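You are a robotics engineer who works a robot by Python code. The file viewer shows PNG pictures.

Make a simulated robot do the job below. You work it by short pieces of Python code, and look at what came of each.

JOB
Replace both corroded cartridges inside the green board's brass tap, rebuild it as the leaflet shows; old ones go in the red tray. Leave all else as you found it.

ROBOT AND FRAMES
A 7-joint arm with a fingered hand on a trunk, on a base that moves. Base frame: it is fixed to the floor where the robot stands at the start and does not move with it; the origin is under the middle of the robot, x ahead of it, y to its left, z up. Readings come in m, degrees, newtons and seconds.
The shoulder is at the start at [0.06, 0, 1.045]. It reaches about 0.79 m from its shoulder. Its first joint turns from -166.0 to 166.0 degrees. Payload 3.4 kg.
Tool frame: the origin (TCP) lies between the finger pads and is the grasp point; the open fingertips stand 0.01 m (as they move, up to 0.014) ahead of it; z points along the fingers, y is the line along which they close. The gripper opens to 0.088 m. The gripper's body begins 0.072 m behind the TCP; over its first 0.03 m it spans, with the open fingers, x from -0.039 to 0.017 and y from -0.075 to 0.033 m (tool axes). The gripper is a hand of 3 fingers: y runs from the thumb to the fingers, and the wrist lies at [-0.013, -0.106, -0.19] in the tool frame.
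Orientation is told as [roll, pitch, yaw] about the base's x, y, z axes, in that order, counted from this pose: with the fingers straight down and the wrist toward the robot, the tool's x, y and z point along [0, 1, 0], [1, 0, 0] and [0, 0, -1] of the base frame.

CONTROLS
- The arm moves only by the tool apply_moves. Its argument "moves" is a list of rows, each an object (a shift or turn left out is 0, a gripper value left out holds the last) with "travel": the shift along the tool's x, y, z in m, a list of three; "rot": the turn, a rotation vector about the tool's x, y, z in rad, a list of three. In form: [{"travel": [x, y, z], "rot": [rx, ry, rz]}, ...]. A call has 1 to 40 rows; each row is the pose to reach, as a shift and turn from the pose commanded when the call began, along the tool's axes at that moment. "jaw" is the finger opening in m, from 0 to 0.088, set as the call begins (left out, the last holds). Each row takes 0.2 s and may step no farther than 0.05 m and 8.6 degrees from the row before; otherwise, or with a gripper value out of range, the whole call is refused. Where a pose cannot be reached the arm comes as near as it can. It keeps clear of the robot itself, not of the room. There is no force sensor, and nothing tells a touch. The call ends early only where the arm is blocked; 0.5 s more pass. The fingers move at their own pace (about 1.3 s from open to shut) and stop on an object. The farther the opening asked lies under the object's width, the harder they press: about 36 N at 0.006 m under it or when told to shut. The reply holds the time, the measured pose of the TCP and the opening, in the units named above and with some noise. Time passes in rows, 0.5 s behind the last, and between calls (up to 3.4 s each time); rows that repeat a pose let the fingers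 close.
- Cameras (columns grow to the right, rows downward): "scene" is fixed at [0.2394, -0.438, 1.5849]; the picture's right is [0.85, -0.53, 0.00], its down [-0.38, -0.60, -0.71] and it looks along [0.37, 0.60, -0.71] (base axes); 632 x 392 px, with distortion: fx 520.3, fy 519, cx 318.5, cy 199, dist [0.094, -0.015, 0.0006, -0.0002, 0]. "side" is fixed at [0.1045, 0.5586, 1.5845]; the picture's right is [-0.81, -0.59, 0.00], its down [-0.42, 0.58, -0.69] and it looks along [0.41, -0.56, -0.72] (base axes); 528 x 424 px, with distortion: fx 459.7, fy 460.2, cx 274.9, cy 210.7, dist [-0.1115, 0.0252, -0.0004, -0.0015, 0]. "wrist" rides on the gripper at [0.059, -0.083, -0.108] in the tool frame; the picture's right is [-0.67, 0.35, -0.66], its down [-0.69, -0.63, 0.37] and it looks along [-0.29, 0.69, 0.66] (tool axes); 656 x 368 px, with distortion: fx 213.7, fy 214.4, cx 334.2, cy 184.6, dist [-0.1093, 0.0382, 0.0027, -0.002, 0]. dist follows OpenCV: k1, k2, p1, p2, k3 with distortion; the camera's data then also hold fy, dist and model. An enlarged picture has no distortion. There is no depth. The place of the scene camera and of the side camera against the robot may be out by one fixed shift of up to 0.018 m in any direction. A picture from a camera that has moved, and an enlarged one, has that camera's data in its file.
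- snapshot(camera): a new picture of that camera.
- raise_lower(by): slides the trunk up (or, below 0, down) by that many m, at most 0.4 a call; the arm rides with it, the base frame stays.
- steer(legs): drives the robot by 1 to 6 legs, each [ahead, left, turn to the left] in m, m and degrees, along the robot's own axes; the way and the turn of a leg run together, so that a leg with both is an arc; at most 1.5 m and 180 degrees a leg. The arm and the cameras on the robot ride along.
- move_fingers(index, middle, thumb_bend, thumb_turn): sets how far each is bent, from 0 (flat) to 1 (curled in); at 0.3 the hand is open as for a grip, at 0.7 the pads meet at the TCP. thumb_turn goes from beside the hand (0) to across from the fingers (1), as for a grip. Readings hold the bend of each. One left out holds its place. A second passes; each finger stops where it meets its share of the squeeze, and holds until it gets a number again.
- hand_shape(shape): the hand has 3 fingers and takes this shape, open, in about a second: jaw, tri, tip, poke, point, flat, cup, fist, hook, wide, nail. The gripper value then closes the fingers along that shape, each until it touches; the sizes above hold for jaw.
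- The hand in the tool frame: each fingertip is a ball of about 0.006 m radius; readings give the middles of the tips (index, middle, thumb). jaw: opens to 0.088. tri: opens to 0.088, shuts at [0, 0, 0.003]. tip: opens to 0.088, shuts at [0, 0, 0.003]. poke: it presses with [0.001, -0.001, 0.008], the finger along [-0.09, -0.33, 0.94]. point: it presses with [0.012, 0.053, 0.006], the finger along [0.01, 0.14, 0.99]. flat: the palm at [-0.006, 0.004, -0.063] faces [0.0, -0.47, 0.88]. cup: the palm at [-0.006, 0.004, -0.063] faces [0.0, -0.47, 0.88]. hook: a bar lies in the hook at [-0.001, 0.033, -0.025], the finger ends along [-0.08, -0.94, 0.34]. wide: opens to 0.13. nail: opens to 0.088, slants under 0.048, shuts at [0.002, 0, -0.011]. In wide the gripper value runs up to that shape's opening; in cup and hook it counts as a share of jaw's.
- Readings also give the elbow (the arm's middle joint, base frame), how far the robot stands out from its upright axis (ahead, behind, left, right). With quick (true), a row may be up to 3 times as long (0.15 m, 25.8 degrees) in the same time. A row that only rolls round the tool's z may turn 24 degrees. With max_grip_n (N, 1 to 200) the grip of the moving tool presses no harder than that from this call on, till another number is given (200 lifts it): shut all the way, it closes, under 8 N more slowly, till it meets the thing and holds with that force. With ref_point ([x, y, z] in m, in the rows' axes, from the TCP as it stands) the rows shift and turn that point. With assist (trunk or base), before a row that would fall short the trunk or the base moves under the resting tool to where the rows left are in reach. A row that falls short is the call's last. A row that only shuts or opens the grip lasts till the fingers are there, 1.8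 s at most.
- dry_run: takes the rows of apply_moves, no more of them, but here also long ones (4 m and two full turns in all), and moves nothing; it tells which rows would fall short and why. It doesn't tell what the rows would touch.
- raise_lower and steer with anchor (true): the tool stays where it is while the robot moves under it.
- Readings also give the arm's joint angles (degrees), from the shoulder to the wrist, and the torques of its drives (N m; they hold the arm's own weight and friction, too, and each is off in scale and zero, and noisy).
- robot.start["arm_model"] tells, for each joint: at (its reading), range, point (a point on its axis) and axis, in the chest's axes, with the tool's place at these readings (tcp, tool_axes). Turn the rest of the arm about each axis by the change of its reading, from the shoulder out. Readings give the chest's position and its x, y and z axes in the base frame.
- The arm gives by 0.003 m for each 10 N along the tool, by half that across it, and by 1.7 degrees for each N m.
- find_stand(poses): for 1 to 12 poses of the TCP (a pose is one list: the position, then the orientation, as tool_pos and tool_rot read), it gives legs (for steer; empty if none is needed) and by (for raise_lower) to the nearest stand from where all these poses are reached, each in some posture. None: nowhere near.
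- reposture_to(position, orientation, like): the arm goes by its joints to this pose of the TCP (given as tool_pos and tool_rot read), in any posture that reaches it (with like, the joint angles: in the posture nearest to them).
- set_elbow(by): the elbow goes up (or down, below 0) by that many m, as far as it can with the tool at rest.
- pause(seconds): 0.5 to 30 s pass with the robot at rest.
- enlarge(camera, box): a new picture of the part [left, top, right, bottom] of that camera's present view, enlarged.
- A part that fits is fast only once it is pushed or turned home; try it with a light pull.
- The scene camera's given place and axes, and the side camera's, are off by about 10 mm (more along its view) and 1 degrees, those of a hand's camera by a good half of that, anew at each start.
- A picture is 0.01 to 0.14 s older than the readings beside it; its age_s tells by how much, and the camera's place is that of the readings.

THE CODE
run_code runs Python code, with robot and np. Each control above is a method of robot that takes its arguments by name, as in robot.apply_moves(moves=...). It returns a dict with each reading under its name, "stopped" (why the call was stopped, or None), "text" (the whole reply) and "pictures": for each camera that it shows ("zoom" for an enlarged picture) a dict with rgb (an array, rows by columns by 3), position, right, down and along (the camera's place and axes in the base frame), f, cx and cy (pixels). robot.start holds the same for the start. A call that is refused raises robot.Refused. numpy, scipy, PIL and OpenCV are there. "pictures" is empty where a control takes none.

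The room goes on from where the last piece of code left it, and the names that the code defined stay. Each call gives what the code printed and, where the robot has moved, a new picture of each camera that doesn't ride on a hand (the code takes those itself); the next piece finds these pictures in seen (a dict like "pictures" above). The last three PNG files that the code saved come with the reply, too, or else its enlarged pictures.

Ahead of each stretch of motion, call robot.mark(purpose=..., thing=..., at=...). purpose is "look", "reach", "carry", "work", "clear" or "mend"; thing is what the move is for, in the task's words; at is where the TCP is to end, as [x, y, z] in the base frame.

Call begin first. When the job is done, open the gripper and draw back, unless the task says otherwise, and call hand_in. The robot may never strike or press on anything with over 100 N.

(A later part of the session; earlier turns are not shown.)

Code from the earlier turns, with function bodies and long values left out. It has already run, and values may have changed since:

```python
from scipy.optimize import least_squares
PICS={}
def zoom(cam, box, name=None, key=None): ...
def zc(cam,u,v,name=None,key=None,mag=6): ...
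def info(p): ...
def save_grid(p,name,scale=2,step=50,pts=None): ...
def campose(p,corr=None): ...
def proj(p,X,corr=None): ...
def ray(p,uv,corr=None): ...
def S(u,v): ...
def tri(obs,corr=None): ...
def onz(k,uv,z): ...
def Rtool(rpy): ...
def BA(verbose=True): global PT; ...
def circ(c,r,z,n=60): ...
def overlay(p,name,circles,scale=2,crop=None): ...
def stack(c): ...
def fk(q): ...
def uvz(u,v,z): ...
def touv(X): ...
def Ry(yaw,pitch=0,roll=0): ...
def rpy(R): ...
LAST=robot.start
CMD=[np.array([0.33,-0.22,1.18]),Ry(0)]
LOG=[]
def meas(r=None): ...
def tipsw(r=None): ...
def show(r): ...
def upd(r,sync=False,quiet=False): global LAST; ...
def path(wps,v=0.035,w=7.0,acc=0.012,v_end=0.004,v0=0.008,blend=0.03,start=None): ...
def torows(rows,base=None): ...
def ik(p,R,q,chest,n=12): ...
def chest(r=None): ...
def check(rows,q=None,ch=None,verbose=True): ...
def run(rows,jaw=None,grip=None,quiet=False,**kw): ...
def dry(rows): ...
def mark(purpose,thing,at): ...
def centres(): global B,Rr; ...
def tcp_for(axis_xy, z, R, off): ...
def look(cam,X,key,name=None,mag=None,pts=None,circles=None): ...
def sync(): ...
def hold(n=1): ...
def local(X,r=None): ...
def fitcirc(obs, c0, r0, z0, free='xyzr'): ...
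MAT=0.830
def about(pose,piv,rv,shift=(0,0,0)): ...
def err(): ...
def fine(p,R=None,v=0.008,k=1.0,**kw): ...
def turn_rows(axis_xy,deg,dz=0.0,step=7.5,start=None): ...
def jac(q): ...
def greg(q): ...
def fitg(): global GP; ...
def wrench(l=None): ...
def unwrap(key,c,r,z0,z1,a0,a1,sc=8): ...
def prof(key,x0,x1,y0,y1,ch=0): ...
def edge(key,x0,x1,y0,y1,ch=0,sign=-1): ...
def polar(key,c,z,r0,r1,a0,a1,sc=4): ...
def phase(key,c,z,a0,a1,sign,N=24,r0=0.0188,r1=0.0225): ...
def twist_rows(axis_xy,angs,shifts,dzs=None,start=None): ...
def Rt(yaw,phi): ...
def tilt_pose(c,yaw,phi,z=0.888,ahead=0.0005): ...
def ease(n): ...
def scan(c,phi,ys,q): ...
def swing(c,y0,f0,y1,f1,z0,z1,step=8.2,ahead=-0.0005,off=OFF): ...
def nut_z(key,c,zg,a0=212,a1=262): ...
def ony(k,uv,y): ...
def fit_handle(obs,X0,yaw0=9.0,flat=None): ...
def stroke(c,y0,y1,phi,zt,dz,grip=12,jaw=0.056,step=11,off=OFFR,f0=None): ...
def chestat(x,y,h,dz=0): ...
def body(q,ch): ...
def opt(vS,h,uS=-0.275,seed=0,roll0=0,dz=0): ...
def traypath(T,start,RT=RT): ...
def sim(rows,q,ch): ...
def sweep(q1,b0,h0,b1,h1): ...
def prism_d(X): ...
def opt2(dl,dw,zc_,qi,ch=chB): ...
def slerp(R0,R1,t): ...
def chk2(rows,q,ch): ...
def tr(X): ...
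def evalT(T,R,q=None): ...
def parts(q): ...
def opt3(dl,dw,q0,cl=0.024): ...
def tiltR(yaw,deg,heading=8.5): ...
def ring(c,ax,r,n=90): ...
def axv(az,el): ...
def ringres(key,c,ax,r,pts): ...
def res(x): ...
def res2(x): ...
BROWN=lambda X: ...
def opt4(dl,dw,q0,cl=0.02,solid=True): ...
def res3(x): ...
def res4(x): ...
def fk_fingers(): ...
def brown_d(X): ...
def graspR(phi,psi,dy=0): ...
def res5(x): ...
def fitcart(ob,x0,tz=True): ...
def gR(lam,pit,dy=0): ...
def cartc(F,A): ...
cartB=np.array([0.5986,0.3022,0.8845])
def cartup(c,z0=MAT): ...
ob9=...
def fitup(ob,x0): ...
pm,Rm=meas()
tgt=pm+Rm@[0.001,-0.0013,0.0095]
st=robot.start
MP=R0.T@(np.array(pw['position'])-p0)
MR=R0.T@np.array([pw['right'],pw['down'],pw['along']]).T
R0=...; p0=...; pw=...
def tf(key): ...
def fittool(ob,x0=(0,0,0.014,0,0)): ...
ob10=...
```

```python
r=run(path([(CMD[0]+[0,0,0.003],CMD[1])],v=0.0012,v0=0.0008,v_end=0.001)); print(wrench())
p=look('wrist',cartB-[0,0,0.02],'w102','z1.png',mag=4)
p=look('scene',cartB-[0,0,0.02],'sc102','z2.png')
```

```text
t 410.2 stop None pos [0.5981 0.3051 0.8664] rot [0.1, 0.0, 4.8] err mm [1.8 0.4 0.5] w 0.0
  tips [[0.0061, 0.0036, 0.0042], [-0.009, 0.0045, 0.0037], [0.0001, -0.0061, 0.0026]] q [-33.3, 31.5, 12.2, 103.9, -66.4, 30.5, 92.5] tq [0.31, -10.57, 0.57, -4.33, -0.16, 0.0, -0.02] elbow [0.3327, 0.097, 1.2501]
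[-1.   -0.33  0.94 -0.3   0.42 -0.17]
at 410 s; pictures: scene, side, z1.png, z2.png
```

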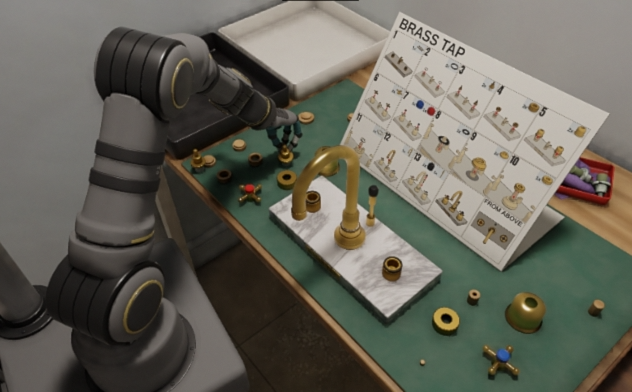

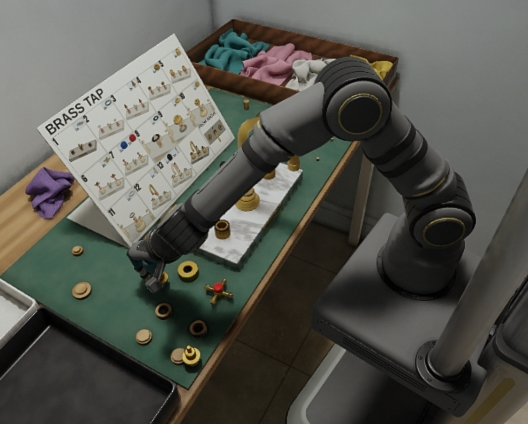

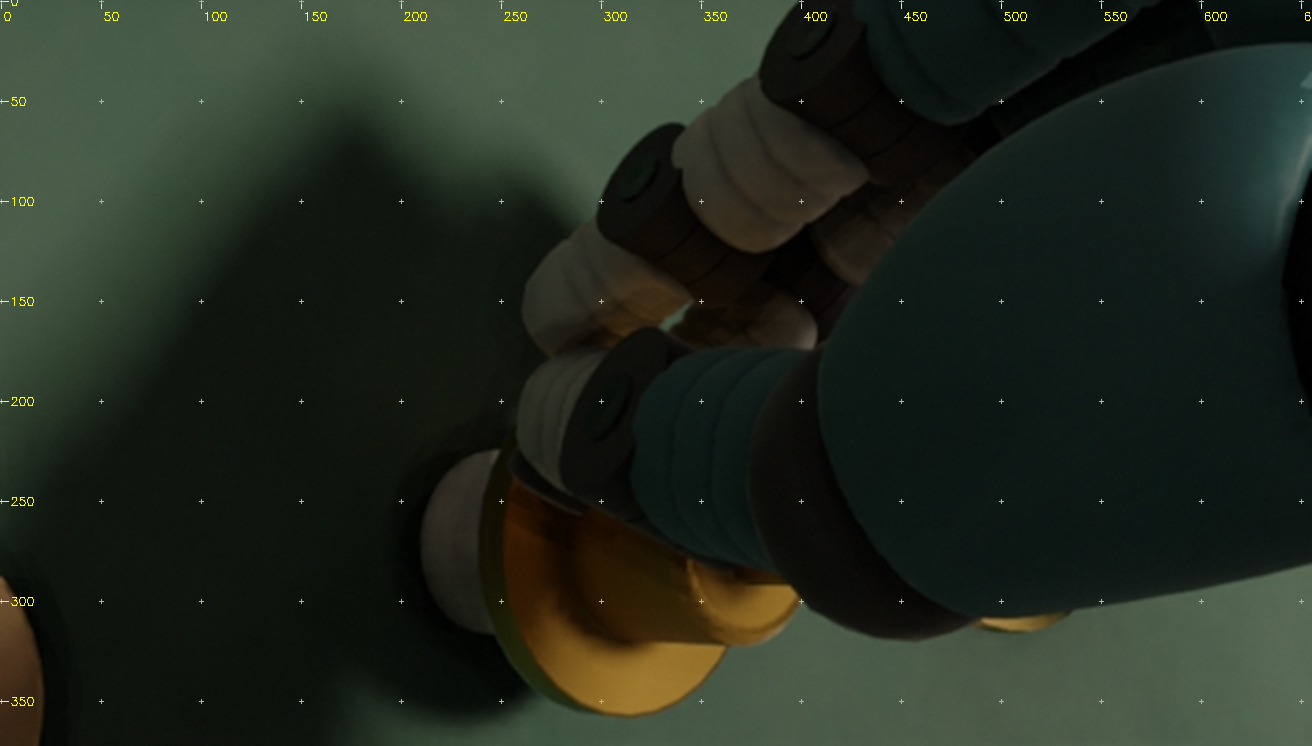

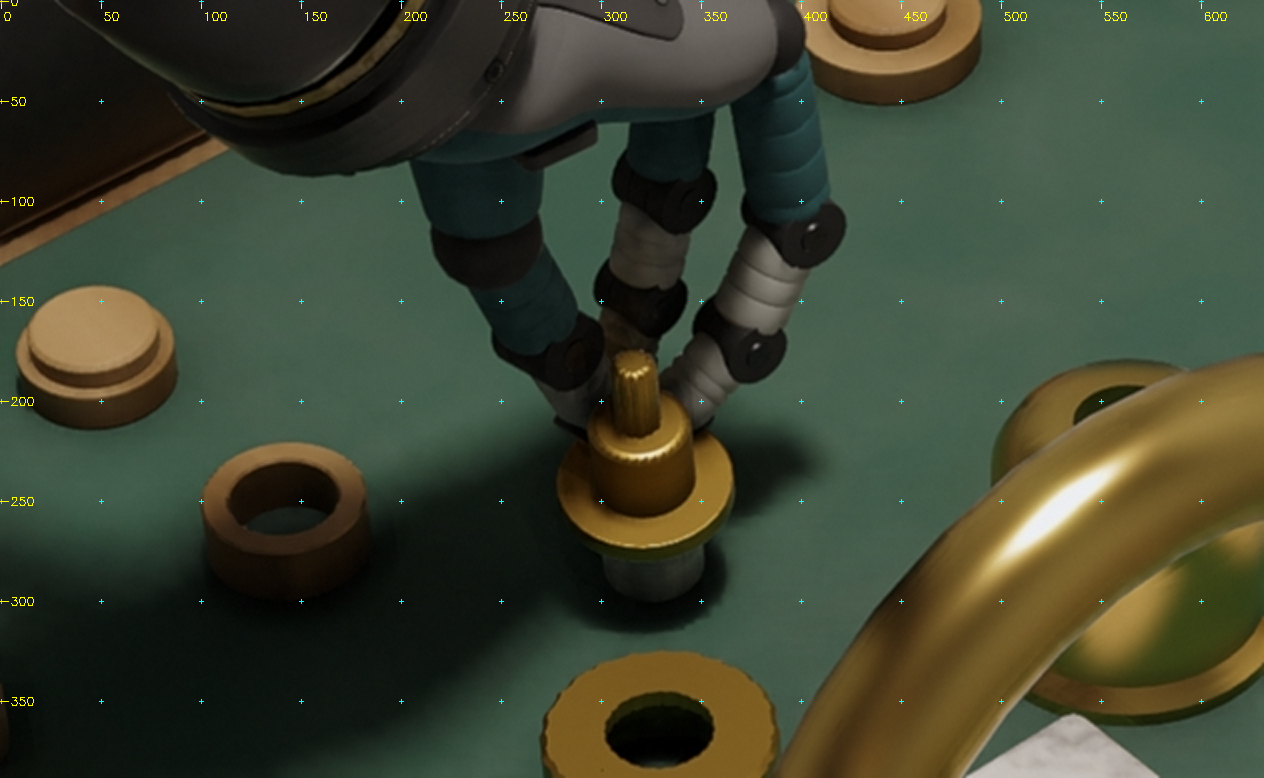

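```python
ob11=[('w102',-0.0045,0.0157,[(503,520),(507,590),(535,660),(580,703),(630,716),(680,700),(722,650)]),
     ('w102',-0.0175,0.009,[(688,565),(700,612),(740,644),(780,632),(800,595)]),
     ('w102',0.0198,0.0088,[(470,453),(435,480),(422,535),(437,590),(480,630)])]
x=fittool(ob11,(-0.015,-0.008,0.018,0,0))
print(fitcirc([('sc102',[(557,485),(575,520),(610,543),(650,548),(700,530),(728,500),(733,475),(715,440)])],cartB,0.0157,0.8543,'xy'))
print(onz('sc102',S(634,364),0.8845), meas()[0]+meas()[1]@x[:3])
```

```text
tool: flange underside [-0.0123 -0.0071  0.0138] tilt deg [6.2 5.3] rms 6.6 stub end [-0.0102 -0.0053  0.0334]
({'x': 0.5936, 'y': 0.2894, 'z': 0.8543, 'r': 0.0157}, array([-0.08, -0.63,  0.39,  0.78, -0.2 , -0.57, -0.34,  0.7 ]))
[0.592  0.2873 0.8845] [0.592  0.2922 0.8526]
at 410 s; pictures: none, as the robot has not moved
```

```python
mark('mend','new cartridge (first)',[0.5945,0.293,0.864])
r=run(path([(CMD[0]+[0,0.001,0.008],CMD[1])],v=0.002,v0=0.001,v_end=0.002),jaw=0.036,grip=25)
p=look('wrist',cartB-[0,0.01,0.02],'w103','z1.png',mag=4)
p=look('scene',cartB-[0,0,0.02],'sc103','z2.png')
```

```text
t 411.7 stop None pos [0.5983 0.3052 0.874 ] rot [0.1, 0.0, 4.8] err mm [ 2.  -0.5  0.1] w 0.0353
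  tips [[0.0048, 0.0234, 0.0024], [-0.0086, 0.0234, 0.0029], [-0.0005, -0.0254, 0.0021]] q [-32.7, 30.7, 12.9, 103.6, -64.9, 31.2, 90.7] tq [0.15, -10.98, 0.57, -4.65, -0.17, -0.05, 0.04] elbow [0.3303, 0.0937, 1.2534]
at 412 s; pictures: scene, side, z1.png, z2.png
```

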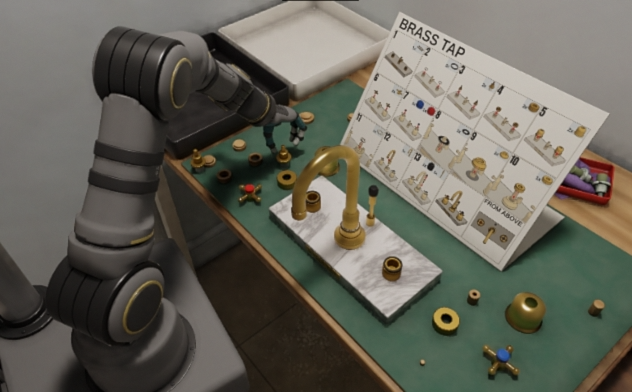

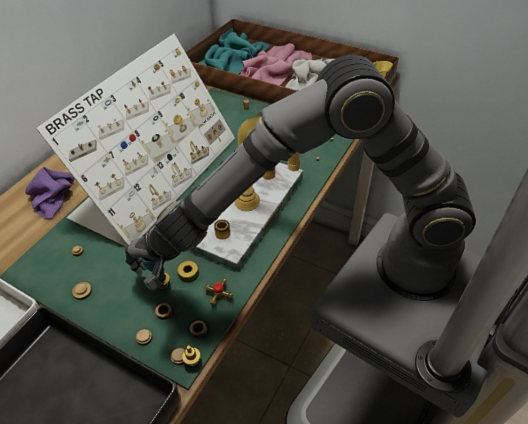

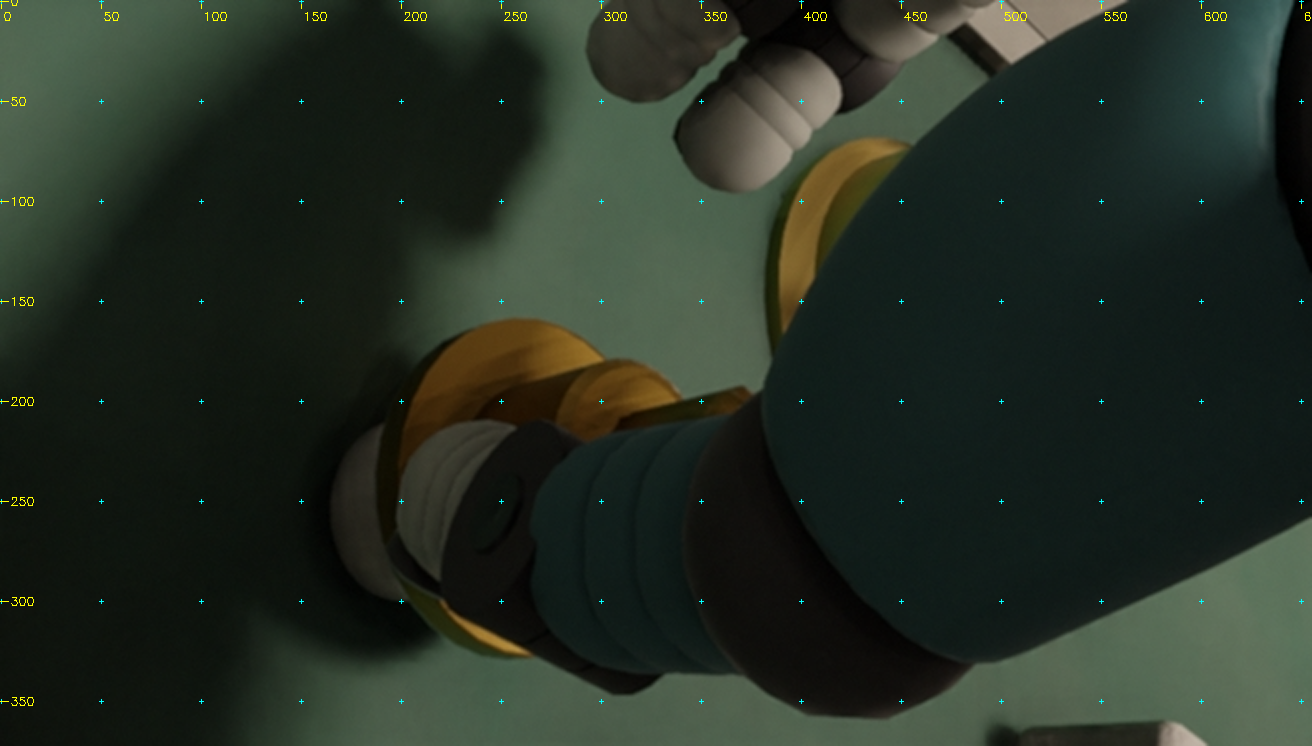

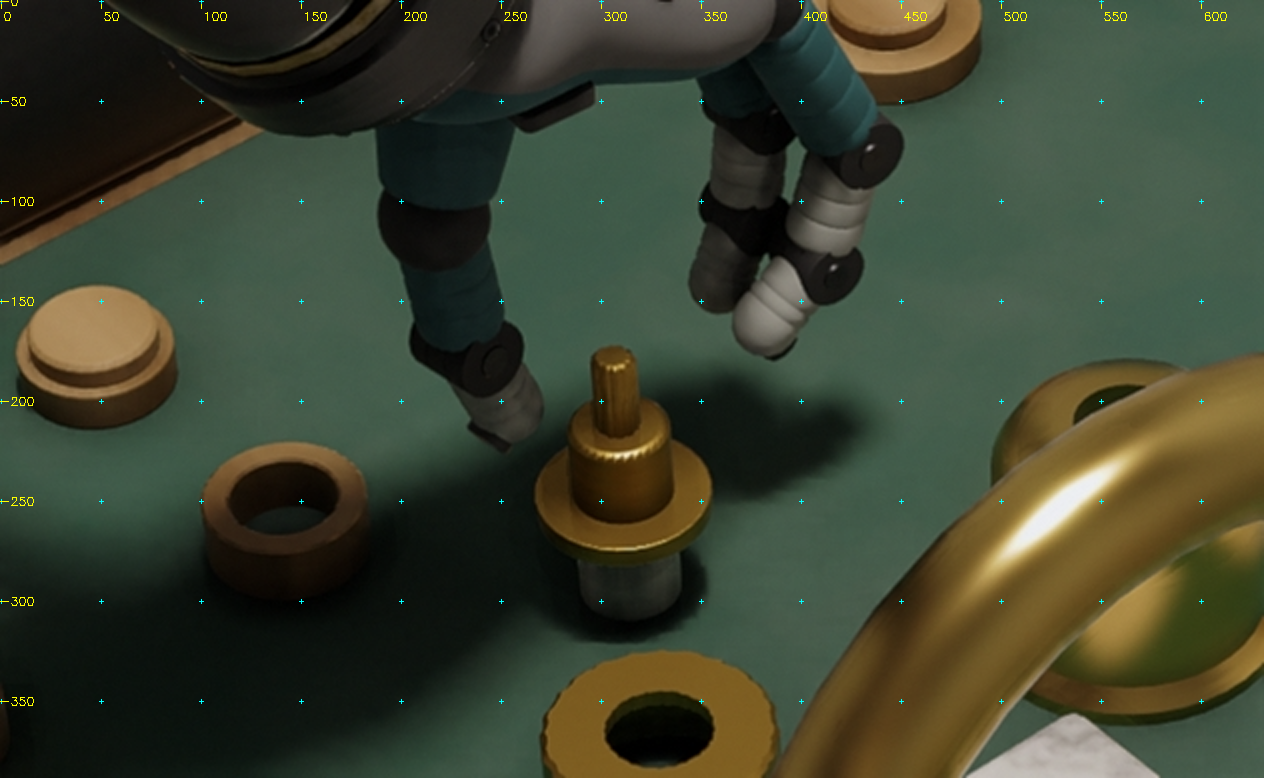

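```python
f=fitcirc([('sc103',[(535,492),(550,525),(585,547),(625,552),(675,537),(704,510),(712,482),(695,448),(548,462)])],cartB,0.0157,0.8543,'xy'); print(f, onz('sc103',S(614,358),0.8845))
ob12=[('w103',-0.0045,0.0157,[(520,319),(470,332),(425,380),(402,440),(565,330),(600,355),(445,605),(480,638),(525,655)]),
     ('w103',-0.0175,0.009,[(620,359),(580,372),(558,410),(660,373),(680,395)]),
     ('w103',0.0198,0.0088,[(370,430),(340,465),(331,515),(348,565),(390,597)])]
x=fittool(ob12,(-0.015,-0.012,0.025,0,0)); pm,Rm=meas(); print(pm+Rm@x[:3])
cartB=np.array([f[0]['x'],f[0]['y'],0.8845])
print('by scene',local(cartB-[0.0014,-0.0005,0.0015+0.0347]))
```

```text
({'x': 0.5897, 'y': 0.2903, 'z': 0.8543, 'r': 0.0157}, array([-0.12, -0.28,  0.25,  0.42, -0.16, -0.46, -0.22,  0.44, -0.15])) [0.5898 0.2905 0.8845]
tool: flange underside [-0.0145 -0.0099  0.0257] tilt deg [ 0.3 -0.4] rms 2.9 stub end [-0.0144 -0.0101  0.0455]
[0.5896 0.29   0.8483]
by scene [-0.0136 -0.0112  0.0257]
at 412 s; pictures: none, as the robot has not moved
```

```python
dT=np.array([-0.0142+0.0028,-0.0104,0.0257-0.0145]); dW=CMD[1]@dT
r=run(path([(CMD[0]+dW*[1,1,0.35],CMD[1]),(CMD[0]+dW,CMD[1])],v=0.006,v0=0.003,v_end=0.0015),jaw=0.032)
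p=look('wrist',cartB-[0,0,0.02],'w104','z1.png',mag=4)
def cart_tool(c,t=(0,0)):
    a=np.array([t[0],t[1],1.]); a/=np.linalg.norm(a); c=np.array(c); return np.vstack([ring(c-0.0045*a,a,0.0157,28),ring(c-0.0175*a,a,0.009,18),ring(c+0.0198*a,a,0.0088,18),ring(c-0.0345*a,a,0.0035,8)])
save_grid(p,'z1.png',pts=proj(PICS[tf('w104')],cart_tool([-0.0028,0,0.0145])))
```

```text
t 413.1 stop None pos [0.5866 0.2937 0.8627] rot [0.1, 0.0, 4.8] err mm [-0.4  0.3 -0. ] w 0.032
  tips [[0.0052, 0.0221, 0.0027], [-0.0089, 0.022, 0.0034], [-0.0005, -0.0218, 0.0021]] q [-34.0, 29.4, 11.0, 108.0, -68.6, 29.0, 95.7] tq [0.58, -10.09, 0.08, -3.97, -0.28, -0.13, 0.03] elbow [0.3219, 0.0965, 1.2559]
at 413 s; pictures: scene, side, z1.png
```

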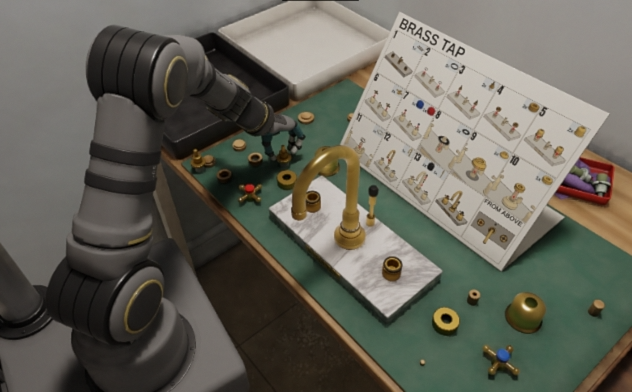

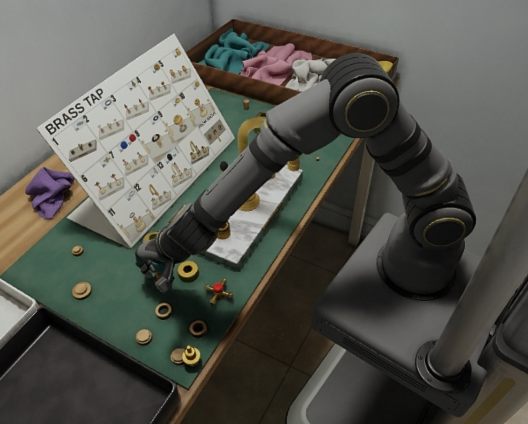

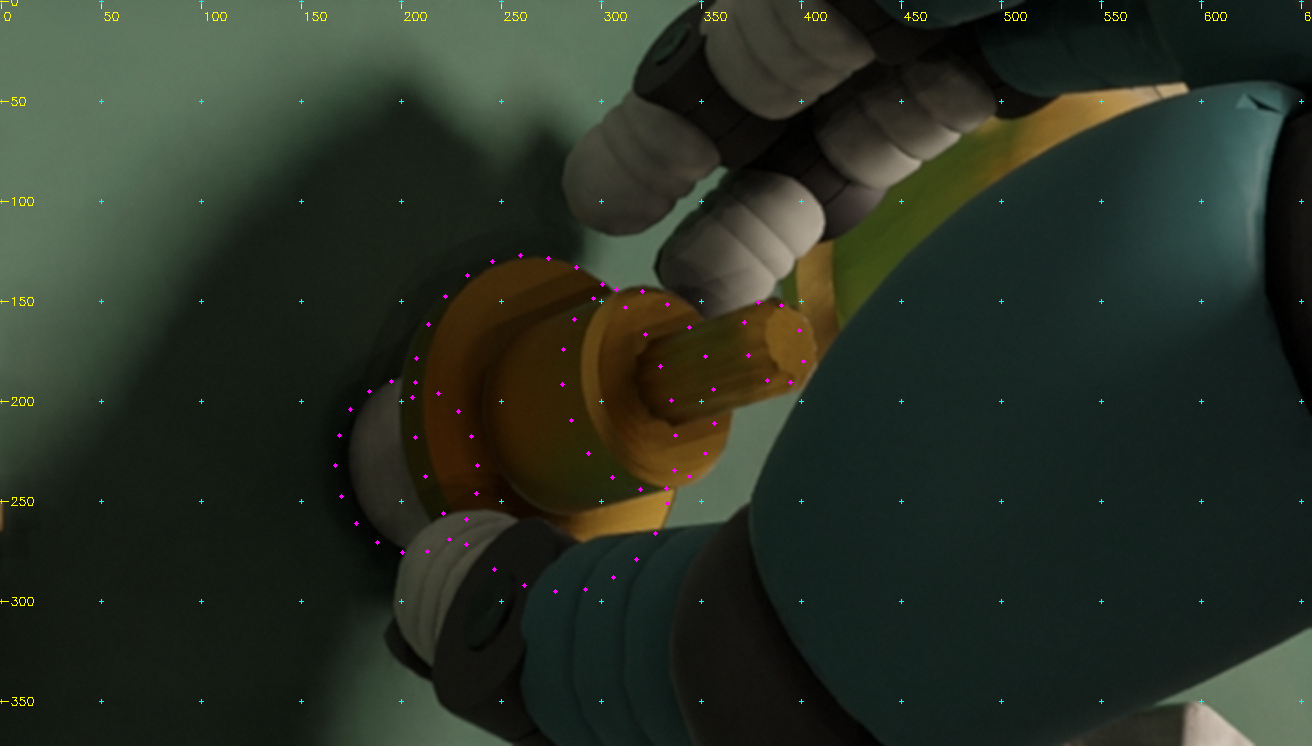

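```python
ob13=[('w104',-0.0045,0.0157,[(530,257),(480,272),(443,315),(424,380),(428,450),(445,500),(580,270),(668,510)]),
     ('w104',-0.0175,0.009,[(645,287),(603,303),(583,350),(585,410),(615,465),(665,487),(712,465),(730,420)]),
     ('w104',0.0198,0.0088,[(365,408),(349,455),(362,505),(400,545)]),('w104',-0.0345,0.0035,[(775,298),(808,318),(815,355)])]
x=fittool(ob13)
up=float(np.clip(0.0148-x[2],0,0.003)); print('rise',up)
rows=[(CMD[0]+CMD[1]@np.array([0.5*(x[0]+0.0028),0.5*x[1],-up]),CMD[1])]
if up>0.0006: r=run(rows*2)
r=run(hold(2),jaw=0.0105,grip=25); print(wrench())
p=look('wrist',cartB-[0,0,0.02],'w105','z1.png',mag=4)
p=look('scene',cartB-[0,0,0.02],'sc105','z2.png')
```

```text
tool: flange underside [-0.0039  0.0009  0.0145] tilt deg [ 0.1 -0.2] rms 3.3 stub end [-0.0038  0.0009  0.0343]
rise 0.00032161472966470324
t 415.1 stop None pos [0.5868 0.2932 0.8626] rot [0.1, 0.0, 4.8] err mm [-0.2 -0.2 -0.1] w 0.0083
  tips [[0.0053, 0.0097, 0.002], [-0.0085, 0.0101, 0.0026], [0.0005, -0.0089, 0.0023]] q [-33.9, 29.4, 10.9, 108.0, -68.6, 28.9, 95.7] tq [0.25, -10.21, 0.39, -4.24, -0.21, -0.02, 0.02] elbow [0.3219, 0.0965, 1.2559]
[-1.   -0.25  0.35 -0.24  0.17 -0.19]
at 415 s; pictures: scene, side, z1.png, z2.png
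```

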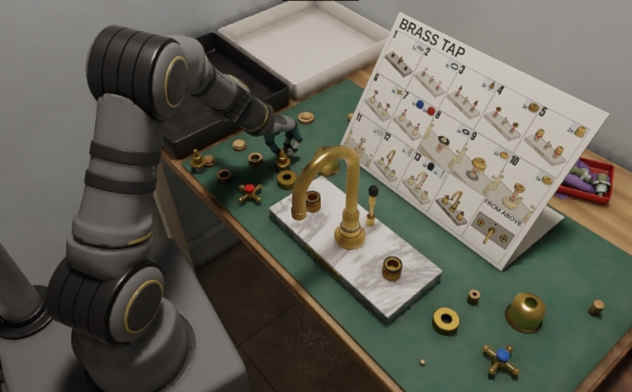

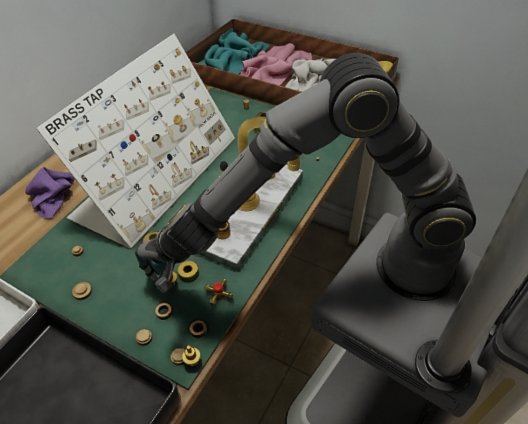

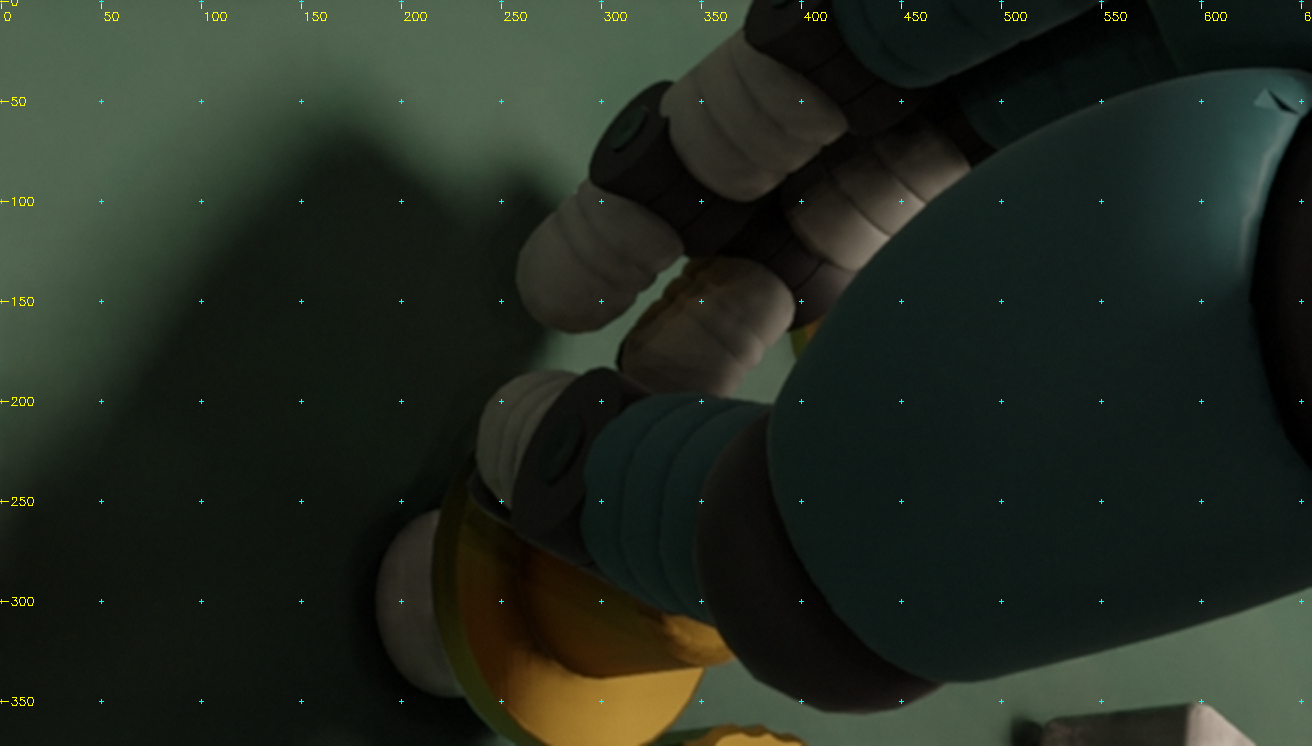

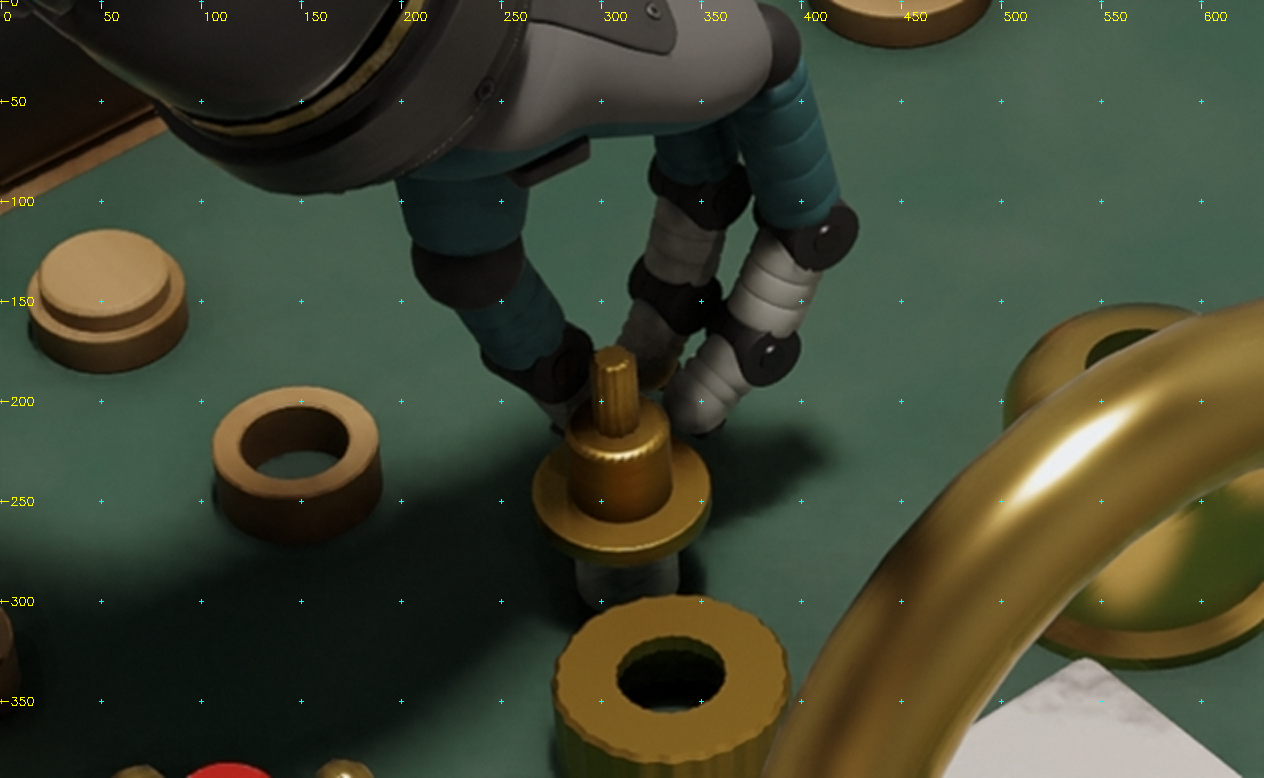

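```python
D=np.array([np.r_[l['bend'],np.ravel(l['fingertips']),l['grip_width']] for l in LOG if l.get('shape')=='jaw' and 'bend' in l])
for j,n in enumerate(['index','middle','thumb']):
    b=D[:,j]; y=D[:,4+3*j+1]; m=(b>0.5)&(b<0.73)
    c=np.polyfit(b[m],y[m],1); print(n,c,(y[m]-np.polyval(c,b[m])).std())
    for lo in np.arange(0.52,0.76,0.02):
        k=(b>=lo-1e-6)&(b<lo+0.02-1e-6)
        if k.sum(): print('  ',round(lo,2),k.sum(),np.round(b[k].mean(),3),np.round(D[k,4+3*j:7+3*j].mean(0),4))
print(LAST['bend'],LAST['fingertips'])
f=fitcirc([('sc105',[(532,492),(548,525),(583,547),(623,552),(673,537),(702,510),(710,482),(693,448),(546,462)])],cartB,0.0157,0.8543,'xy'); print(f, onz('sc105',S(614,358),0.8845))
```

```text
index [-0.1122  0.0842] 0.0011935031705835365
   0.52 12 0.524 [0.0054 0.0253 0.0035]
   0.54 44 0.547 [0.0051 0.0228 0.0032]
   0.56 22 0.563 [0.0055 0.0209 0.0031]
   0.58 2 0.58 [0.0055 0.0191 0.0034]
   0.62 1 0.63 [0.0047 0.0152 0.0019]
   0.64 3 0.647 [0.0047 0.0122 0.003 ]
   0.66 7 0.667 [0.0054 0.0098 0.0027]
   0.68 8 0.684 [0.0059 0.0085 0.0027]
   0.7 12 0.702 [0.0052 0.005  0.0029]
   0.72 1 0.72 [ 0.005  -0.0031  0.001 ]
middle [-0.1141  0.0853] 0.0008051457204567941
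   0.52 12 0.523 [-0.0092  0.0256  0.0032]
   0.54 24 0.547 [-0.0095  0.023   0.0034]
   0.56 39 0.563 [-0.0095  0.0211  0.0031]
   0.58 5 0.582 [-0.0097  0.019   0.0038]
   0.6 1 0.61 [-0.0091  0.0153  0.0029]
   0.62 2 0.625 [-0.0105  0.0144  0.0028]
   0.64 5 0.648 [-0.0093  0.0122  0.003 ]
   0.66 19 0.664 [-0.0092  0.0099  0.0032]
   0.68 1 0.69 [-0.0091  0.0085  0.0027]
   0.7 4 0.708 [-0.0094  0.0024  0.0021]
thumb [ 0.1254 -0.0926] 0.0016968833133643967
   0.52 12 0.528 [ 0.0001 -0.0249  0.0025]
   0.54 58 0.548 [ 0.0008 -0.0244  0.0025]
   0.56 7 0.566 [-0.0006 -0.0229  0.0024]
   0.58 2 0.59 [-0.0009 -0.0201  0.0024]
   0.6 2 0.6 [ 0.0047 -0.0181  0.0016]
   0.62 19 0.626 [ 0.     -0.0132  0.002 ]
   0.64 2 0.64 [ 0.0014 -0.0121  0.002 ]
   0.66 2 0.665 [ 0.0002 -0.0102  0.0024]
   0.7 3 0.7 [-0.001  -0.0043  0.0021]
   0.74 1 0.74 [-0.0022  0.0009  0.0006]
[0.66, 0.66, 0.67, 1.0] [[0.0053, 0.0097, 0.002], [-0.0085, 0.0101, 0.0026], [0.0005, -0.0089, 0.0023]]
({'x': 0.5807, 'y': 0.2791, 'z': 0.8543, 'r': 0.0157}, array([-0.15, -0.42,  0.13,  0.31, -0.21, -0.51, -0.36,  0.11, -0.47])) [0.5811 0.2788 0.8845]
at 415 s; pictures: none, as the robot has not moved
```

```python
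cartB=np.array([0.5809,0.279,0.8845]); dT=local(cartB-[0.0014,-0.0005,0.0015+0.0347]); print(dT)
mark('mend','new cartridge (first)',[0.581,0.2805,0.864])
run(hold(),jaw=0.032,quiet=True)
dW=CMD[1]@np.array([dT[0]-0.0006+0.001,dT[1]+0.0005-0.0007,0])
r=run(path([(CMD[0]+dW,CMD[1])],v=0.006,v0=0.003,v_end=0.0015))
p=look('wrist',cartB-[0,0,0.02],'w106','z1.png',mag=4)
save_grid(p,'z1.png',pts=proj(PICS[tf('w106')],cart_tool([-0.001,0.0007,0.0145])))
```

```text
[-0.0131 -0.0084  0.0143]
t 417.2 stop None pos [0.58   0.2796 0.8624] rot [0.1, 0.0, 4.8] err mm [ 0.5 -0.5 -0.3] w 0.0314
  tips [[0.0049, 0.0219, 0.0043], [-0.0088, 0.0222, 0.0038], [0.0002, -0.0226, 0.0013]] q [-34.0, 27.0, 9.8, 111.9, -70.6, 27.3, 98.0] tq [0.46, -10.3, 0.65, -3.94, -0.14, -0.07, -0.01] elbow [0.3168, 0.0897, 1.2619]
at 417 s; pictures: scene, side, z1.png
```

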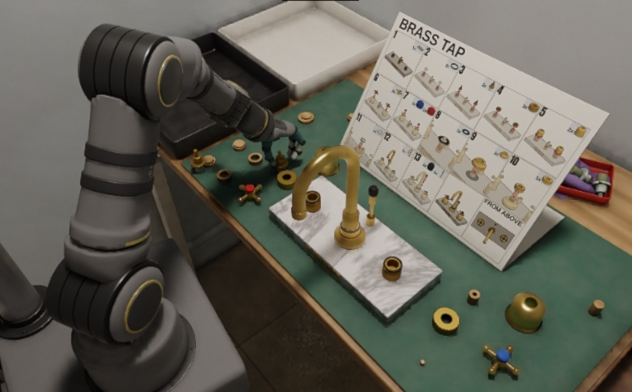

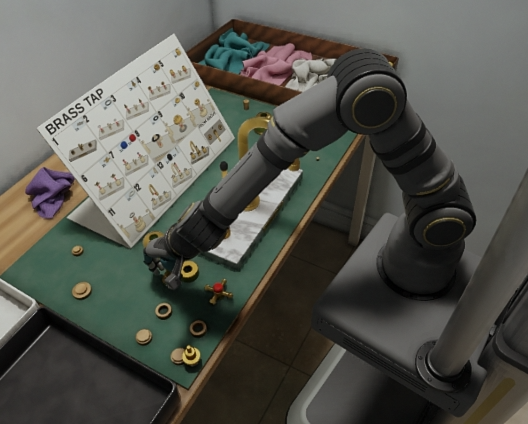

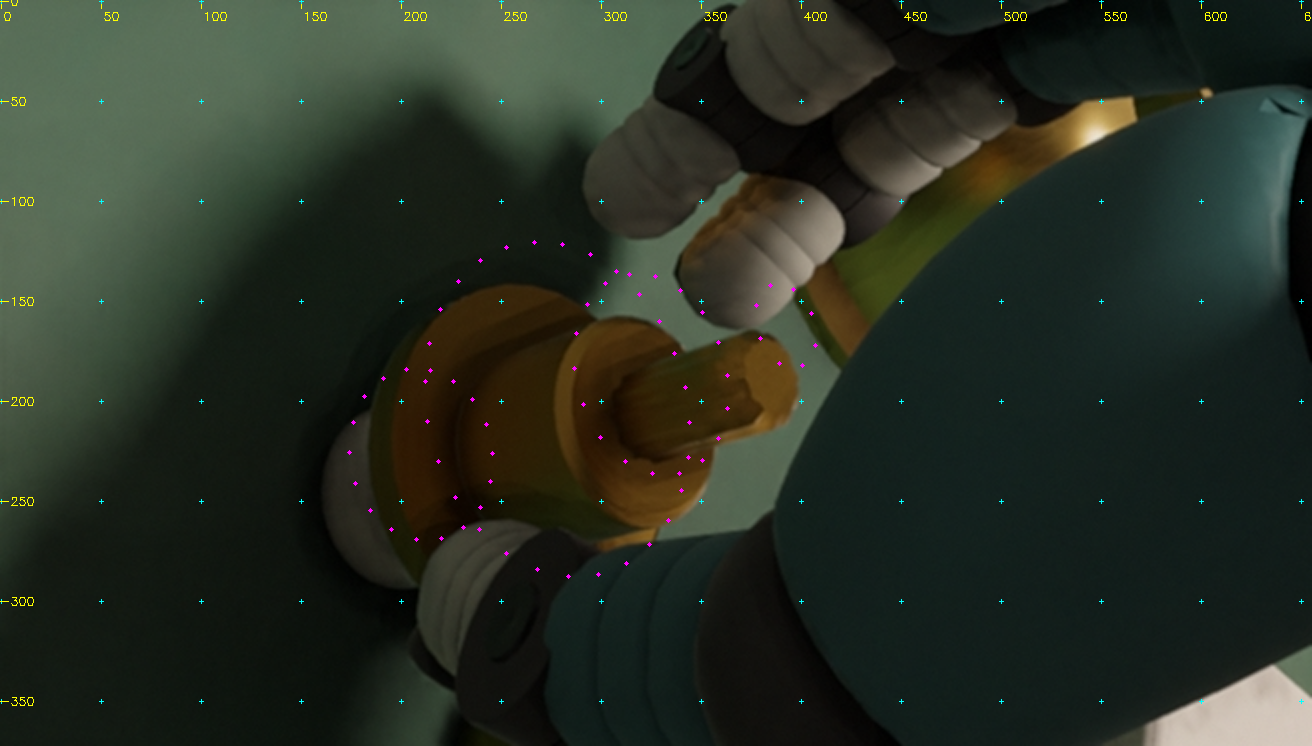

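```python
ob14=[('w106',-0.0045,0.0157,[(510,284),(455,302),(415,350),(392,420),(396,490),(415,545),(570,298),(658,532)]),
     ('w106',-0.0175,0.009,[(622,317),(580,333),(557,385),(560,445),(590,500),(640,527),(690,505),(713,450)]),
     ('w106',0.0198,0.0088,[(340,435),(322,490),(338,545),(390,585)]),('w106',-0.0345,0.0035,[(755,331),(790,352),(798,392),(780,425)])]
x=fittool(ob14)
p=look('scene',cartB-[0,0,0.02],'sc106','z2.png',circles=cartup(cartB),pts=tipsw()+[0.0014,-0.0005,0.0015])
```

```text
tool: flange underside [-0.0004 -0.0053  0.0136] tilt deg [ 0.3 -0. ] rms 3.4 stub end [-0.0003 -0.0053  0.0334]
at 417 s; pictures: z2.png
```

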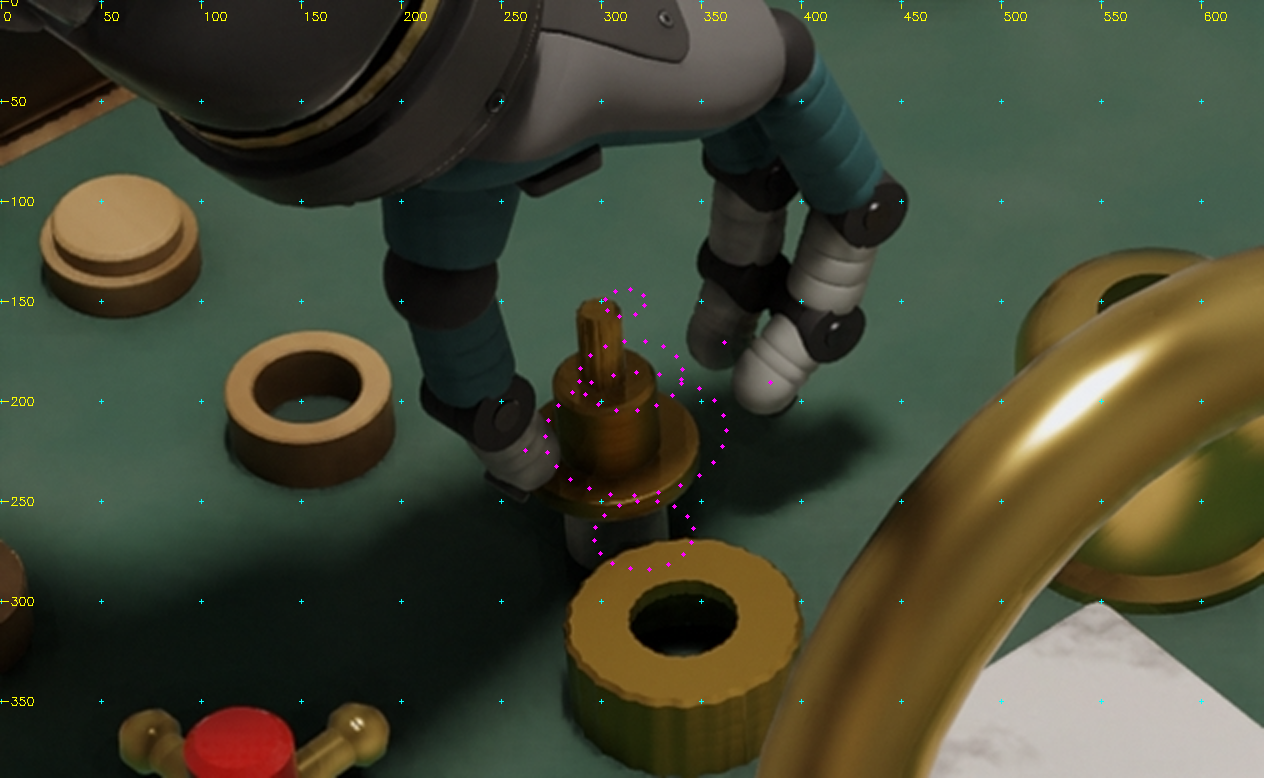

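```python
cartB=np.array([0.5752,0.279,0.8845])
dW=CMD[1]@np.array([0.0006,-0.0056,-0.0018])
r=run(path([(CMD[0]+dW,CMD[1])],v=0.004,v0=0.002,v_end=0.0015),grip=7)
p=look('wrist',cartB-[0,0,0.02],'w107','z1.png',mag=4)
save_grid(p,'z1.png',pts=proj(PICS[tf('w107')],cart_tool([-0.001,0.0,0.0153])))
```

```text
t 418.2 stop None pos [0.5746 0.2808 0.8627] rot [0.1, 0.0, 4.8] err mm [ 0.8  0.6 -1.8] w 0.0314
  tips [[0.0049, 0.0219, 0.0043], [-0.0088, 0.0222, 0.0038], [0.0002, -0.0226, 0.0013]] q [-34.3, 26.1, 10.0, 112.9, -70.5, 27.5, 98.5] tq [0.28, -10.02, 0.38, -4.02, -0.12, 0.05, 0.01] elbow [0.3153, 0.0892, 1.2653]
at 418 s; pictures: scene, side, z1.png
```

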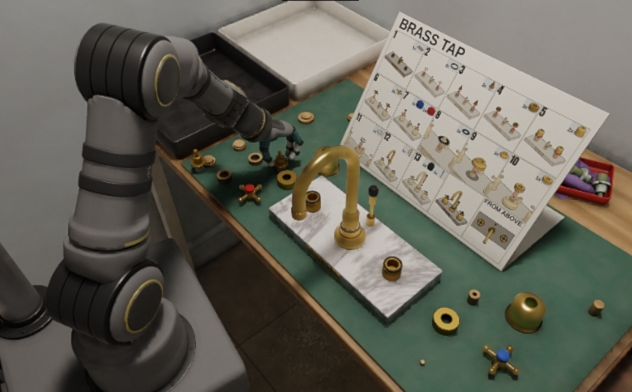

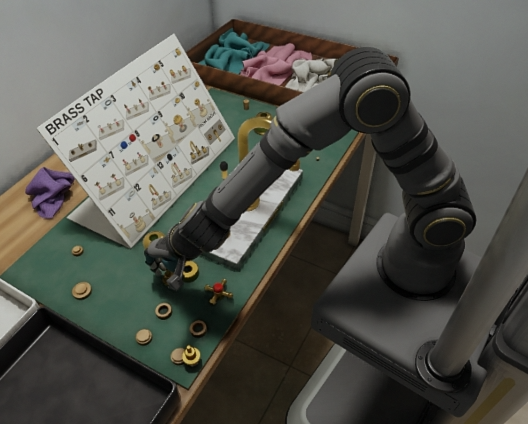

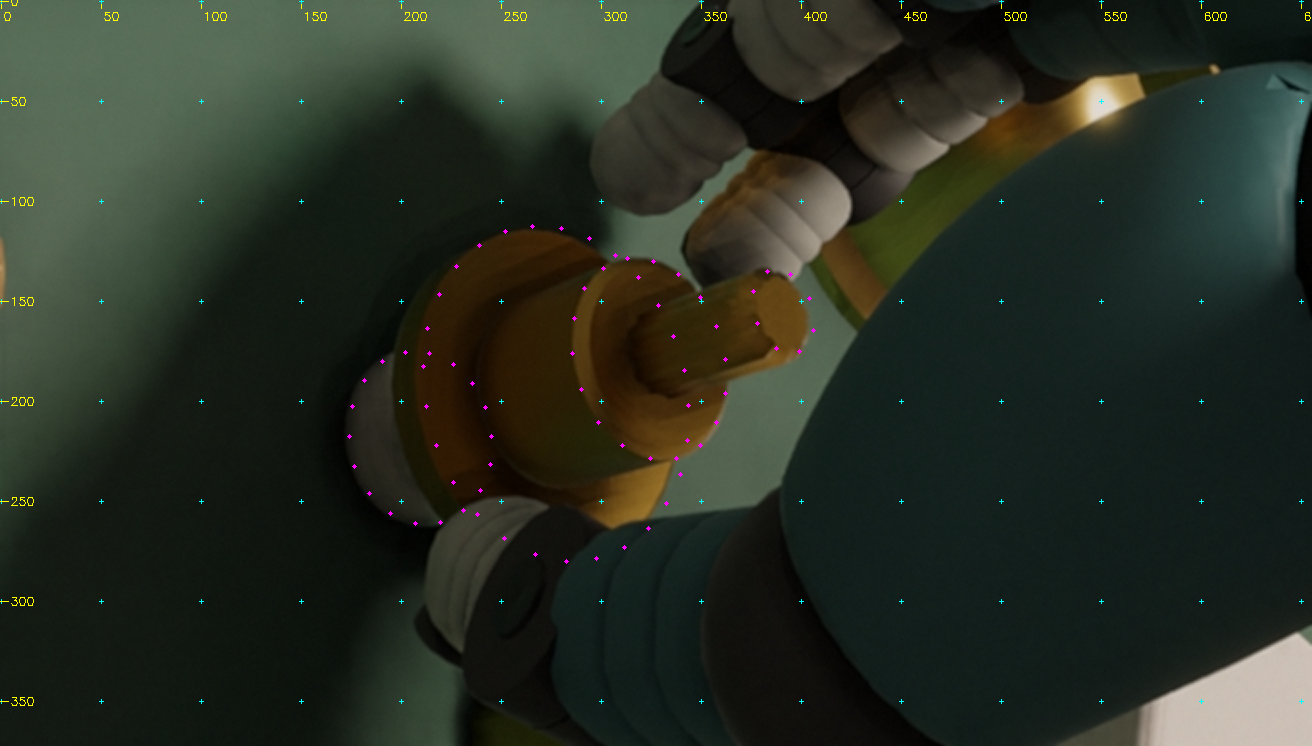

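```python
r=robot.move_fingers(index=0.63,middle=0.636,thumb_bend=0.612); upd(r); print(r['bend'])
p=look('wrist',cartB-[0,0,0.02],'w108','z1.png',mag=4)
save_grid(p,'z1.png',pts=proj(PICS[tf('w108')],cart_tool([-0.001,0.0,0.0153])))
p=look('scene',cartB-[0,0,0.02],'sc108','z2.png',circles=cartup(cartB))
```

```text
t 419.2 stop None pos [0.5746 0.2807 0.8627] rot [0.1, 0.0, 4.8] err mm [ 0.8  0.5 -1.8] w 0.0163
  tips [[0.0056, 0.0139, 0.0038], [-0.0091, 0.0145, 0.004], [0.0015, -0.0167, 0.0021]] q [-34.3, 26.1, 10.0, 112.9, -70.5, 27.5, 98.4] tq [0.12, -9.66, 0.18, -4.21, -0.21, -0.03, 0.03] elbow [0.3153, 0.0892, 1.2653]
[0.62, 0.63, 0.6, 1.0]
at 419 s; pictures: scene, side, z1.png, z2.png
```

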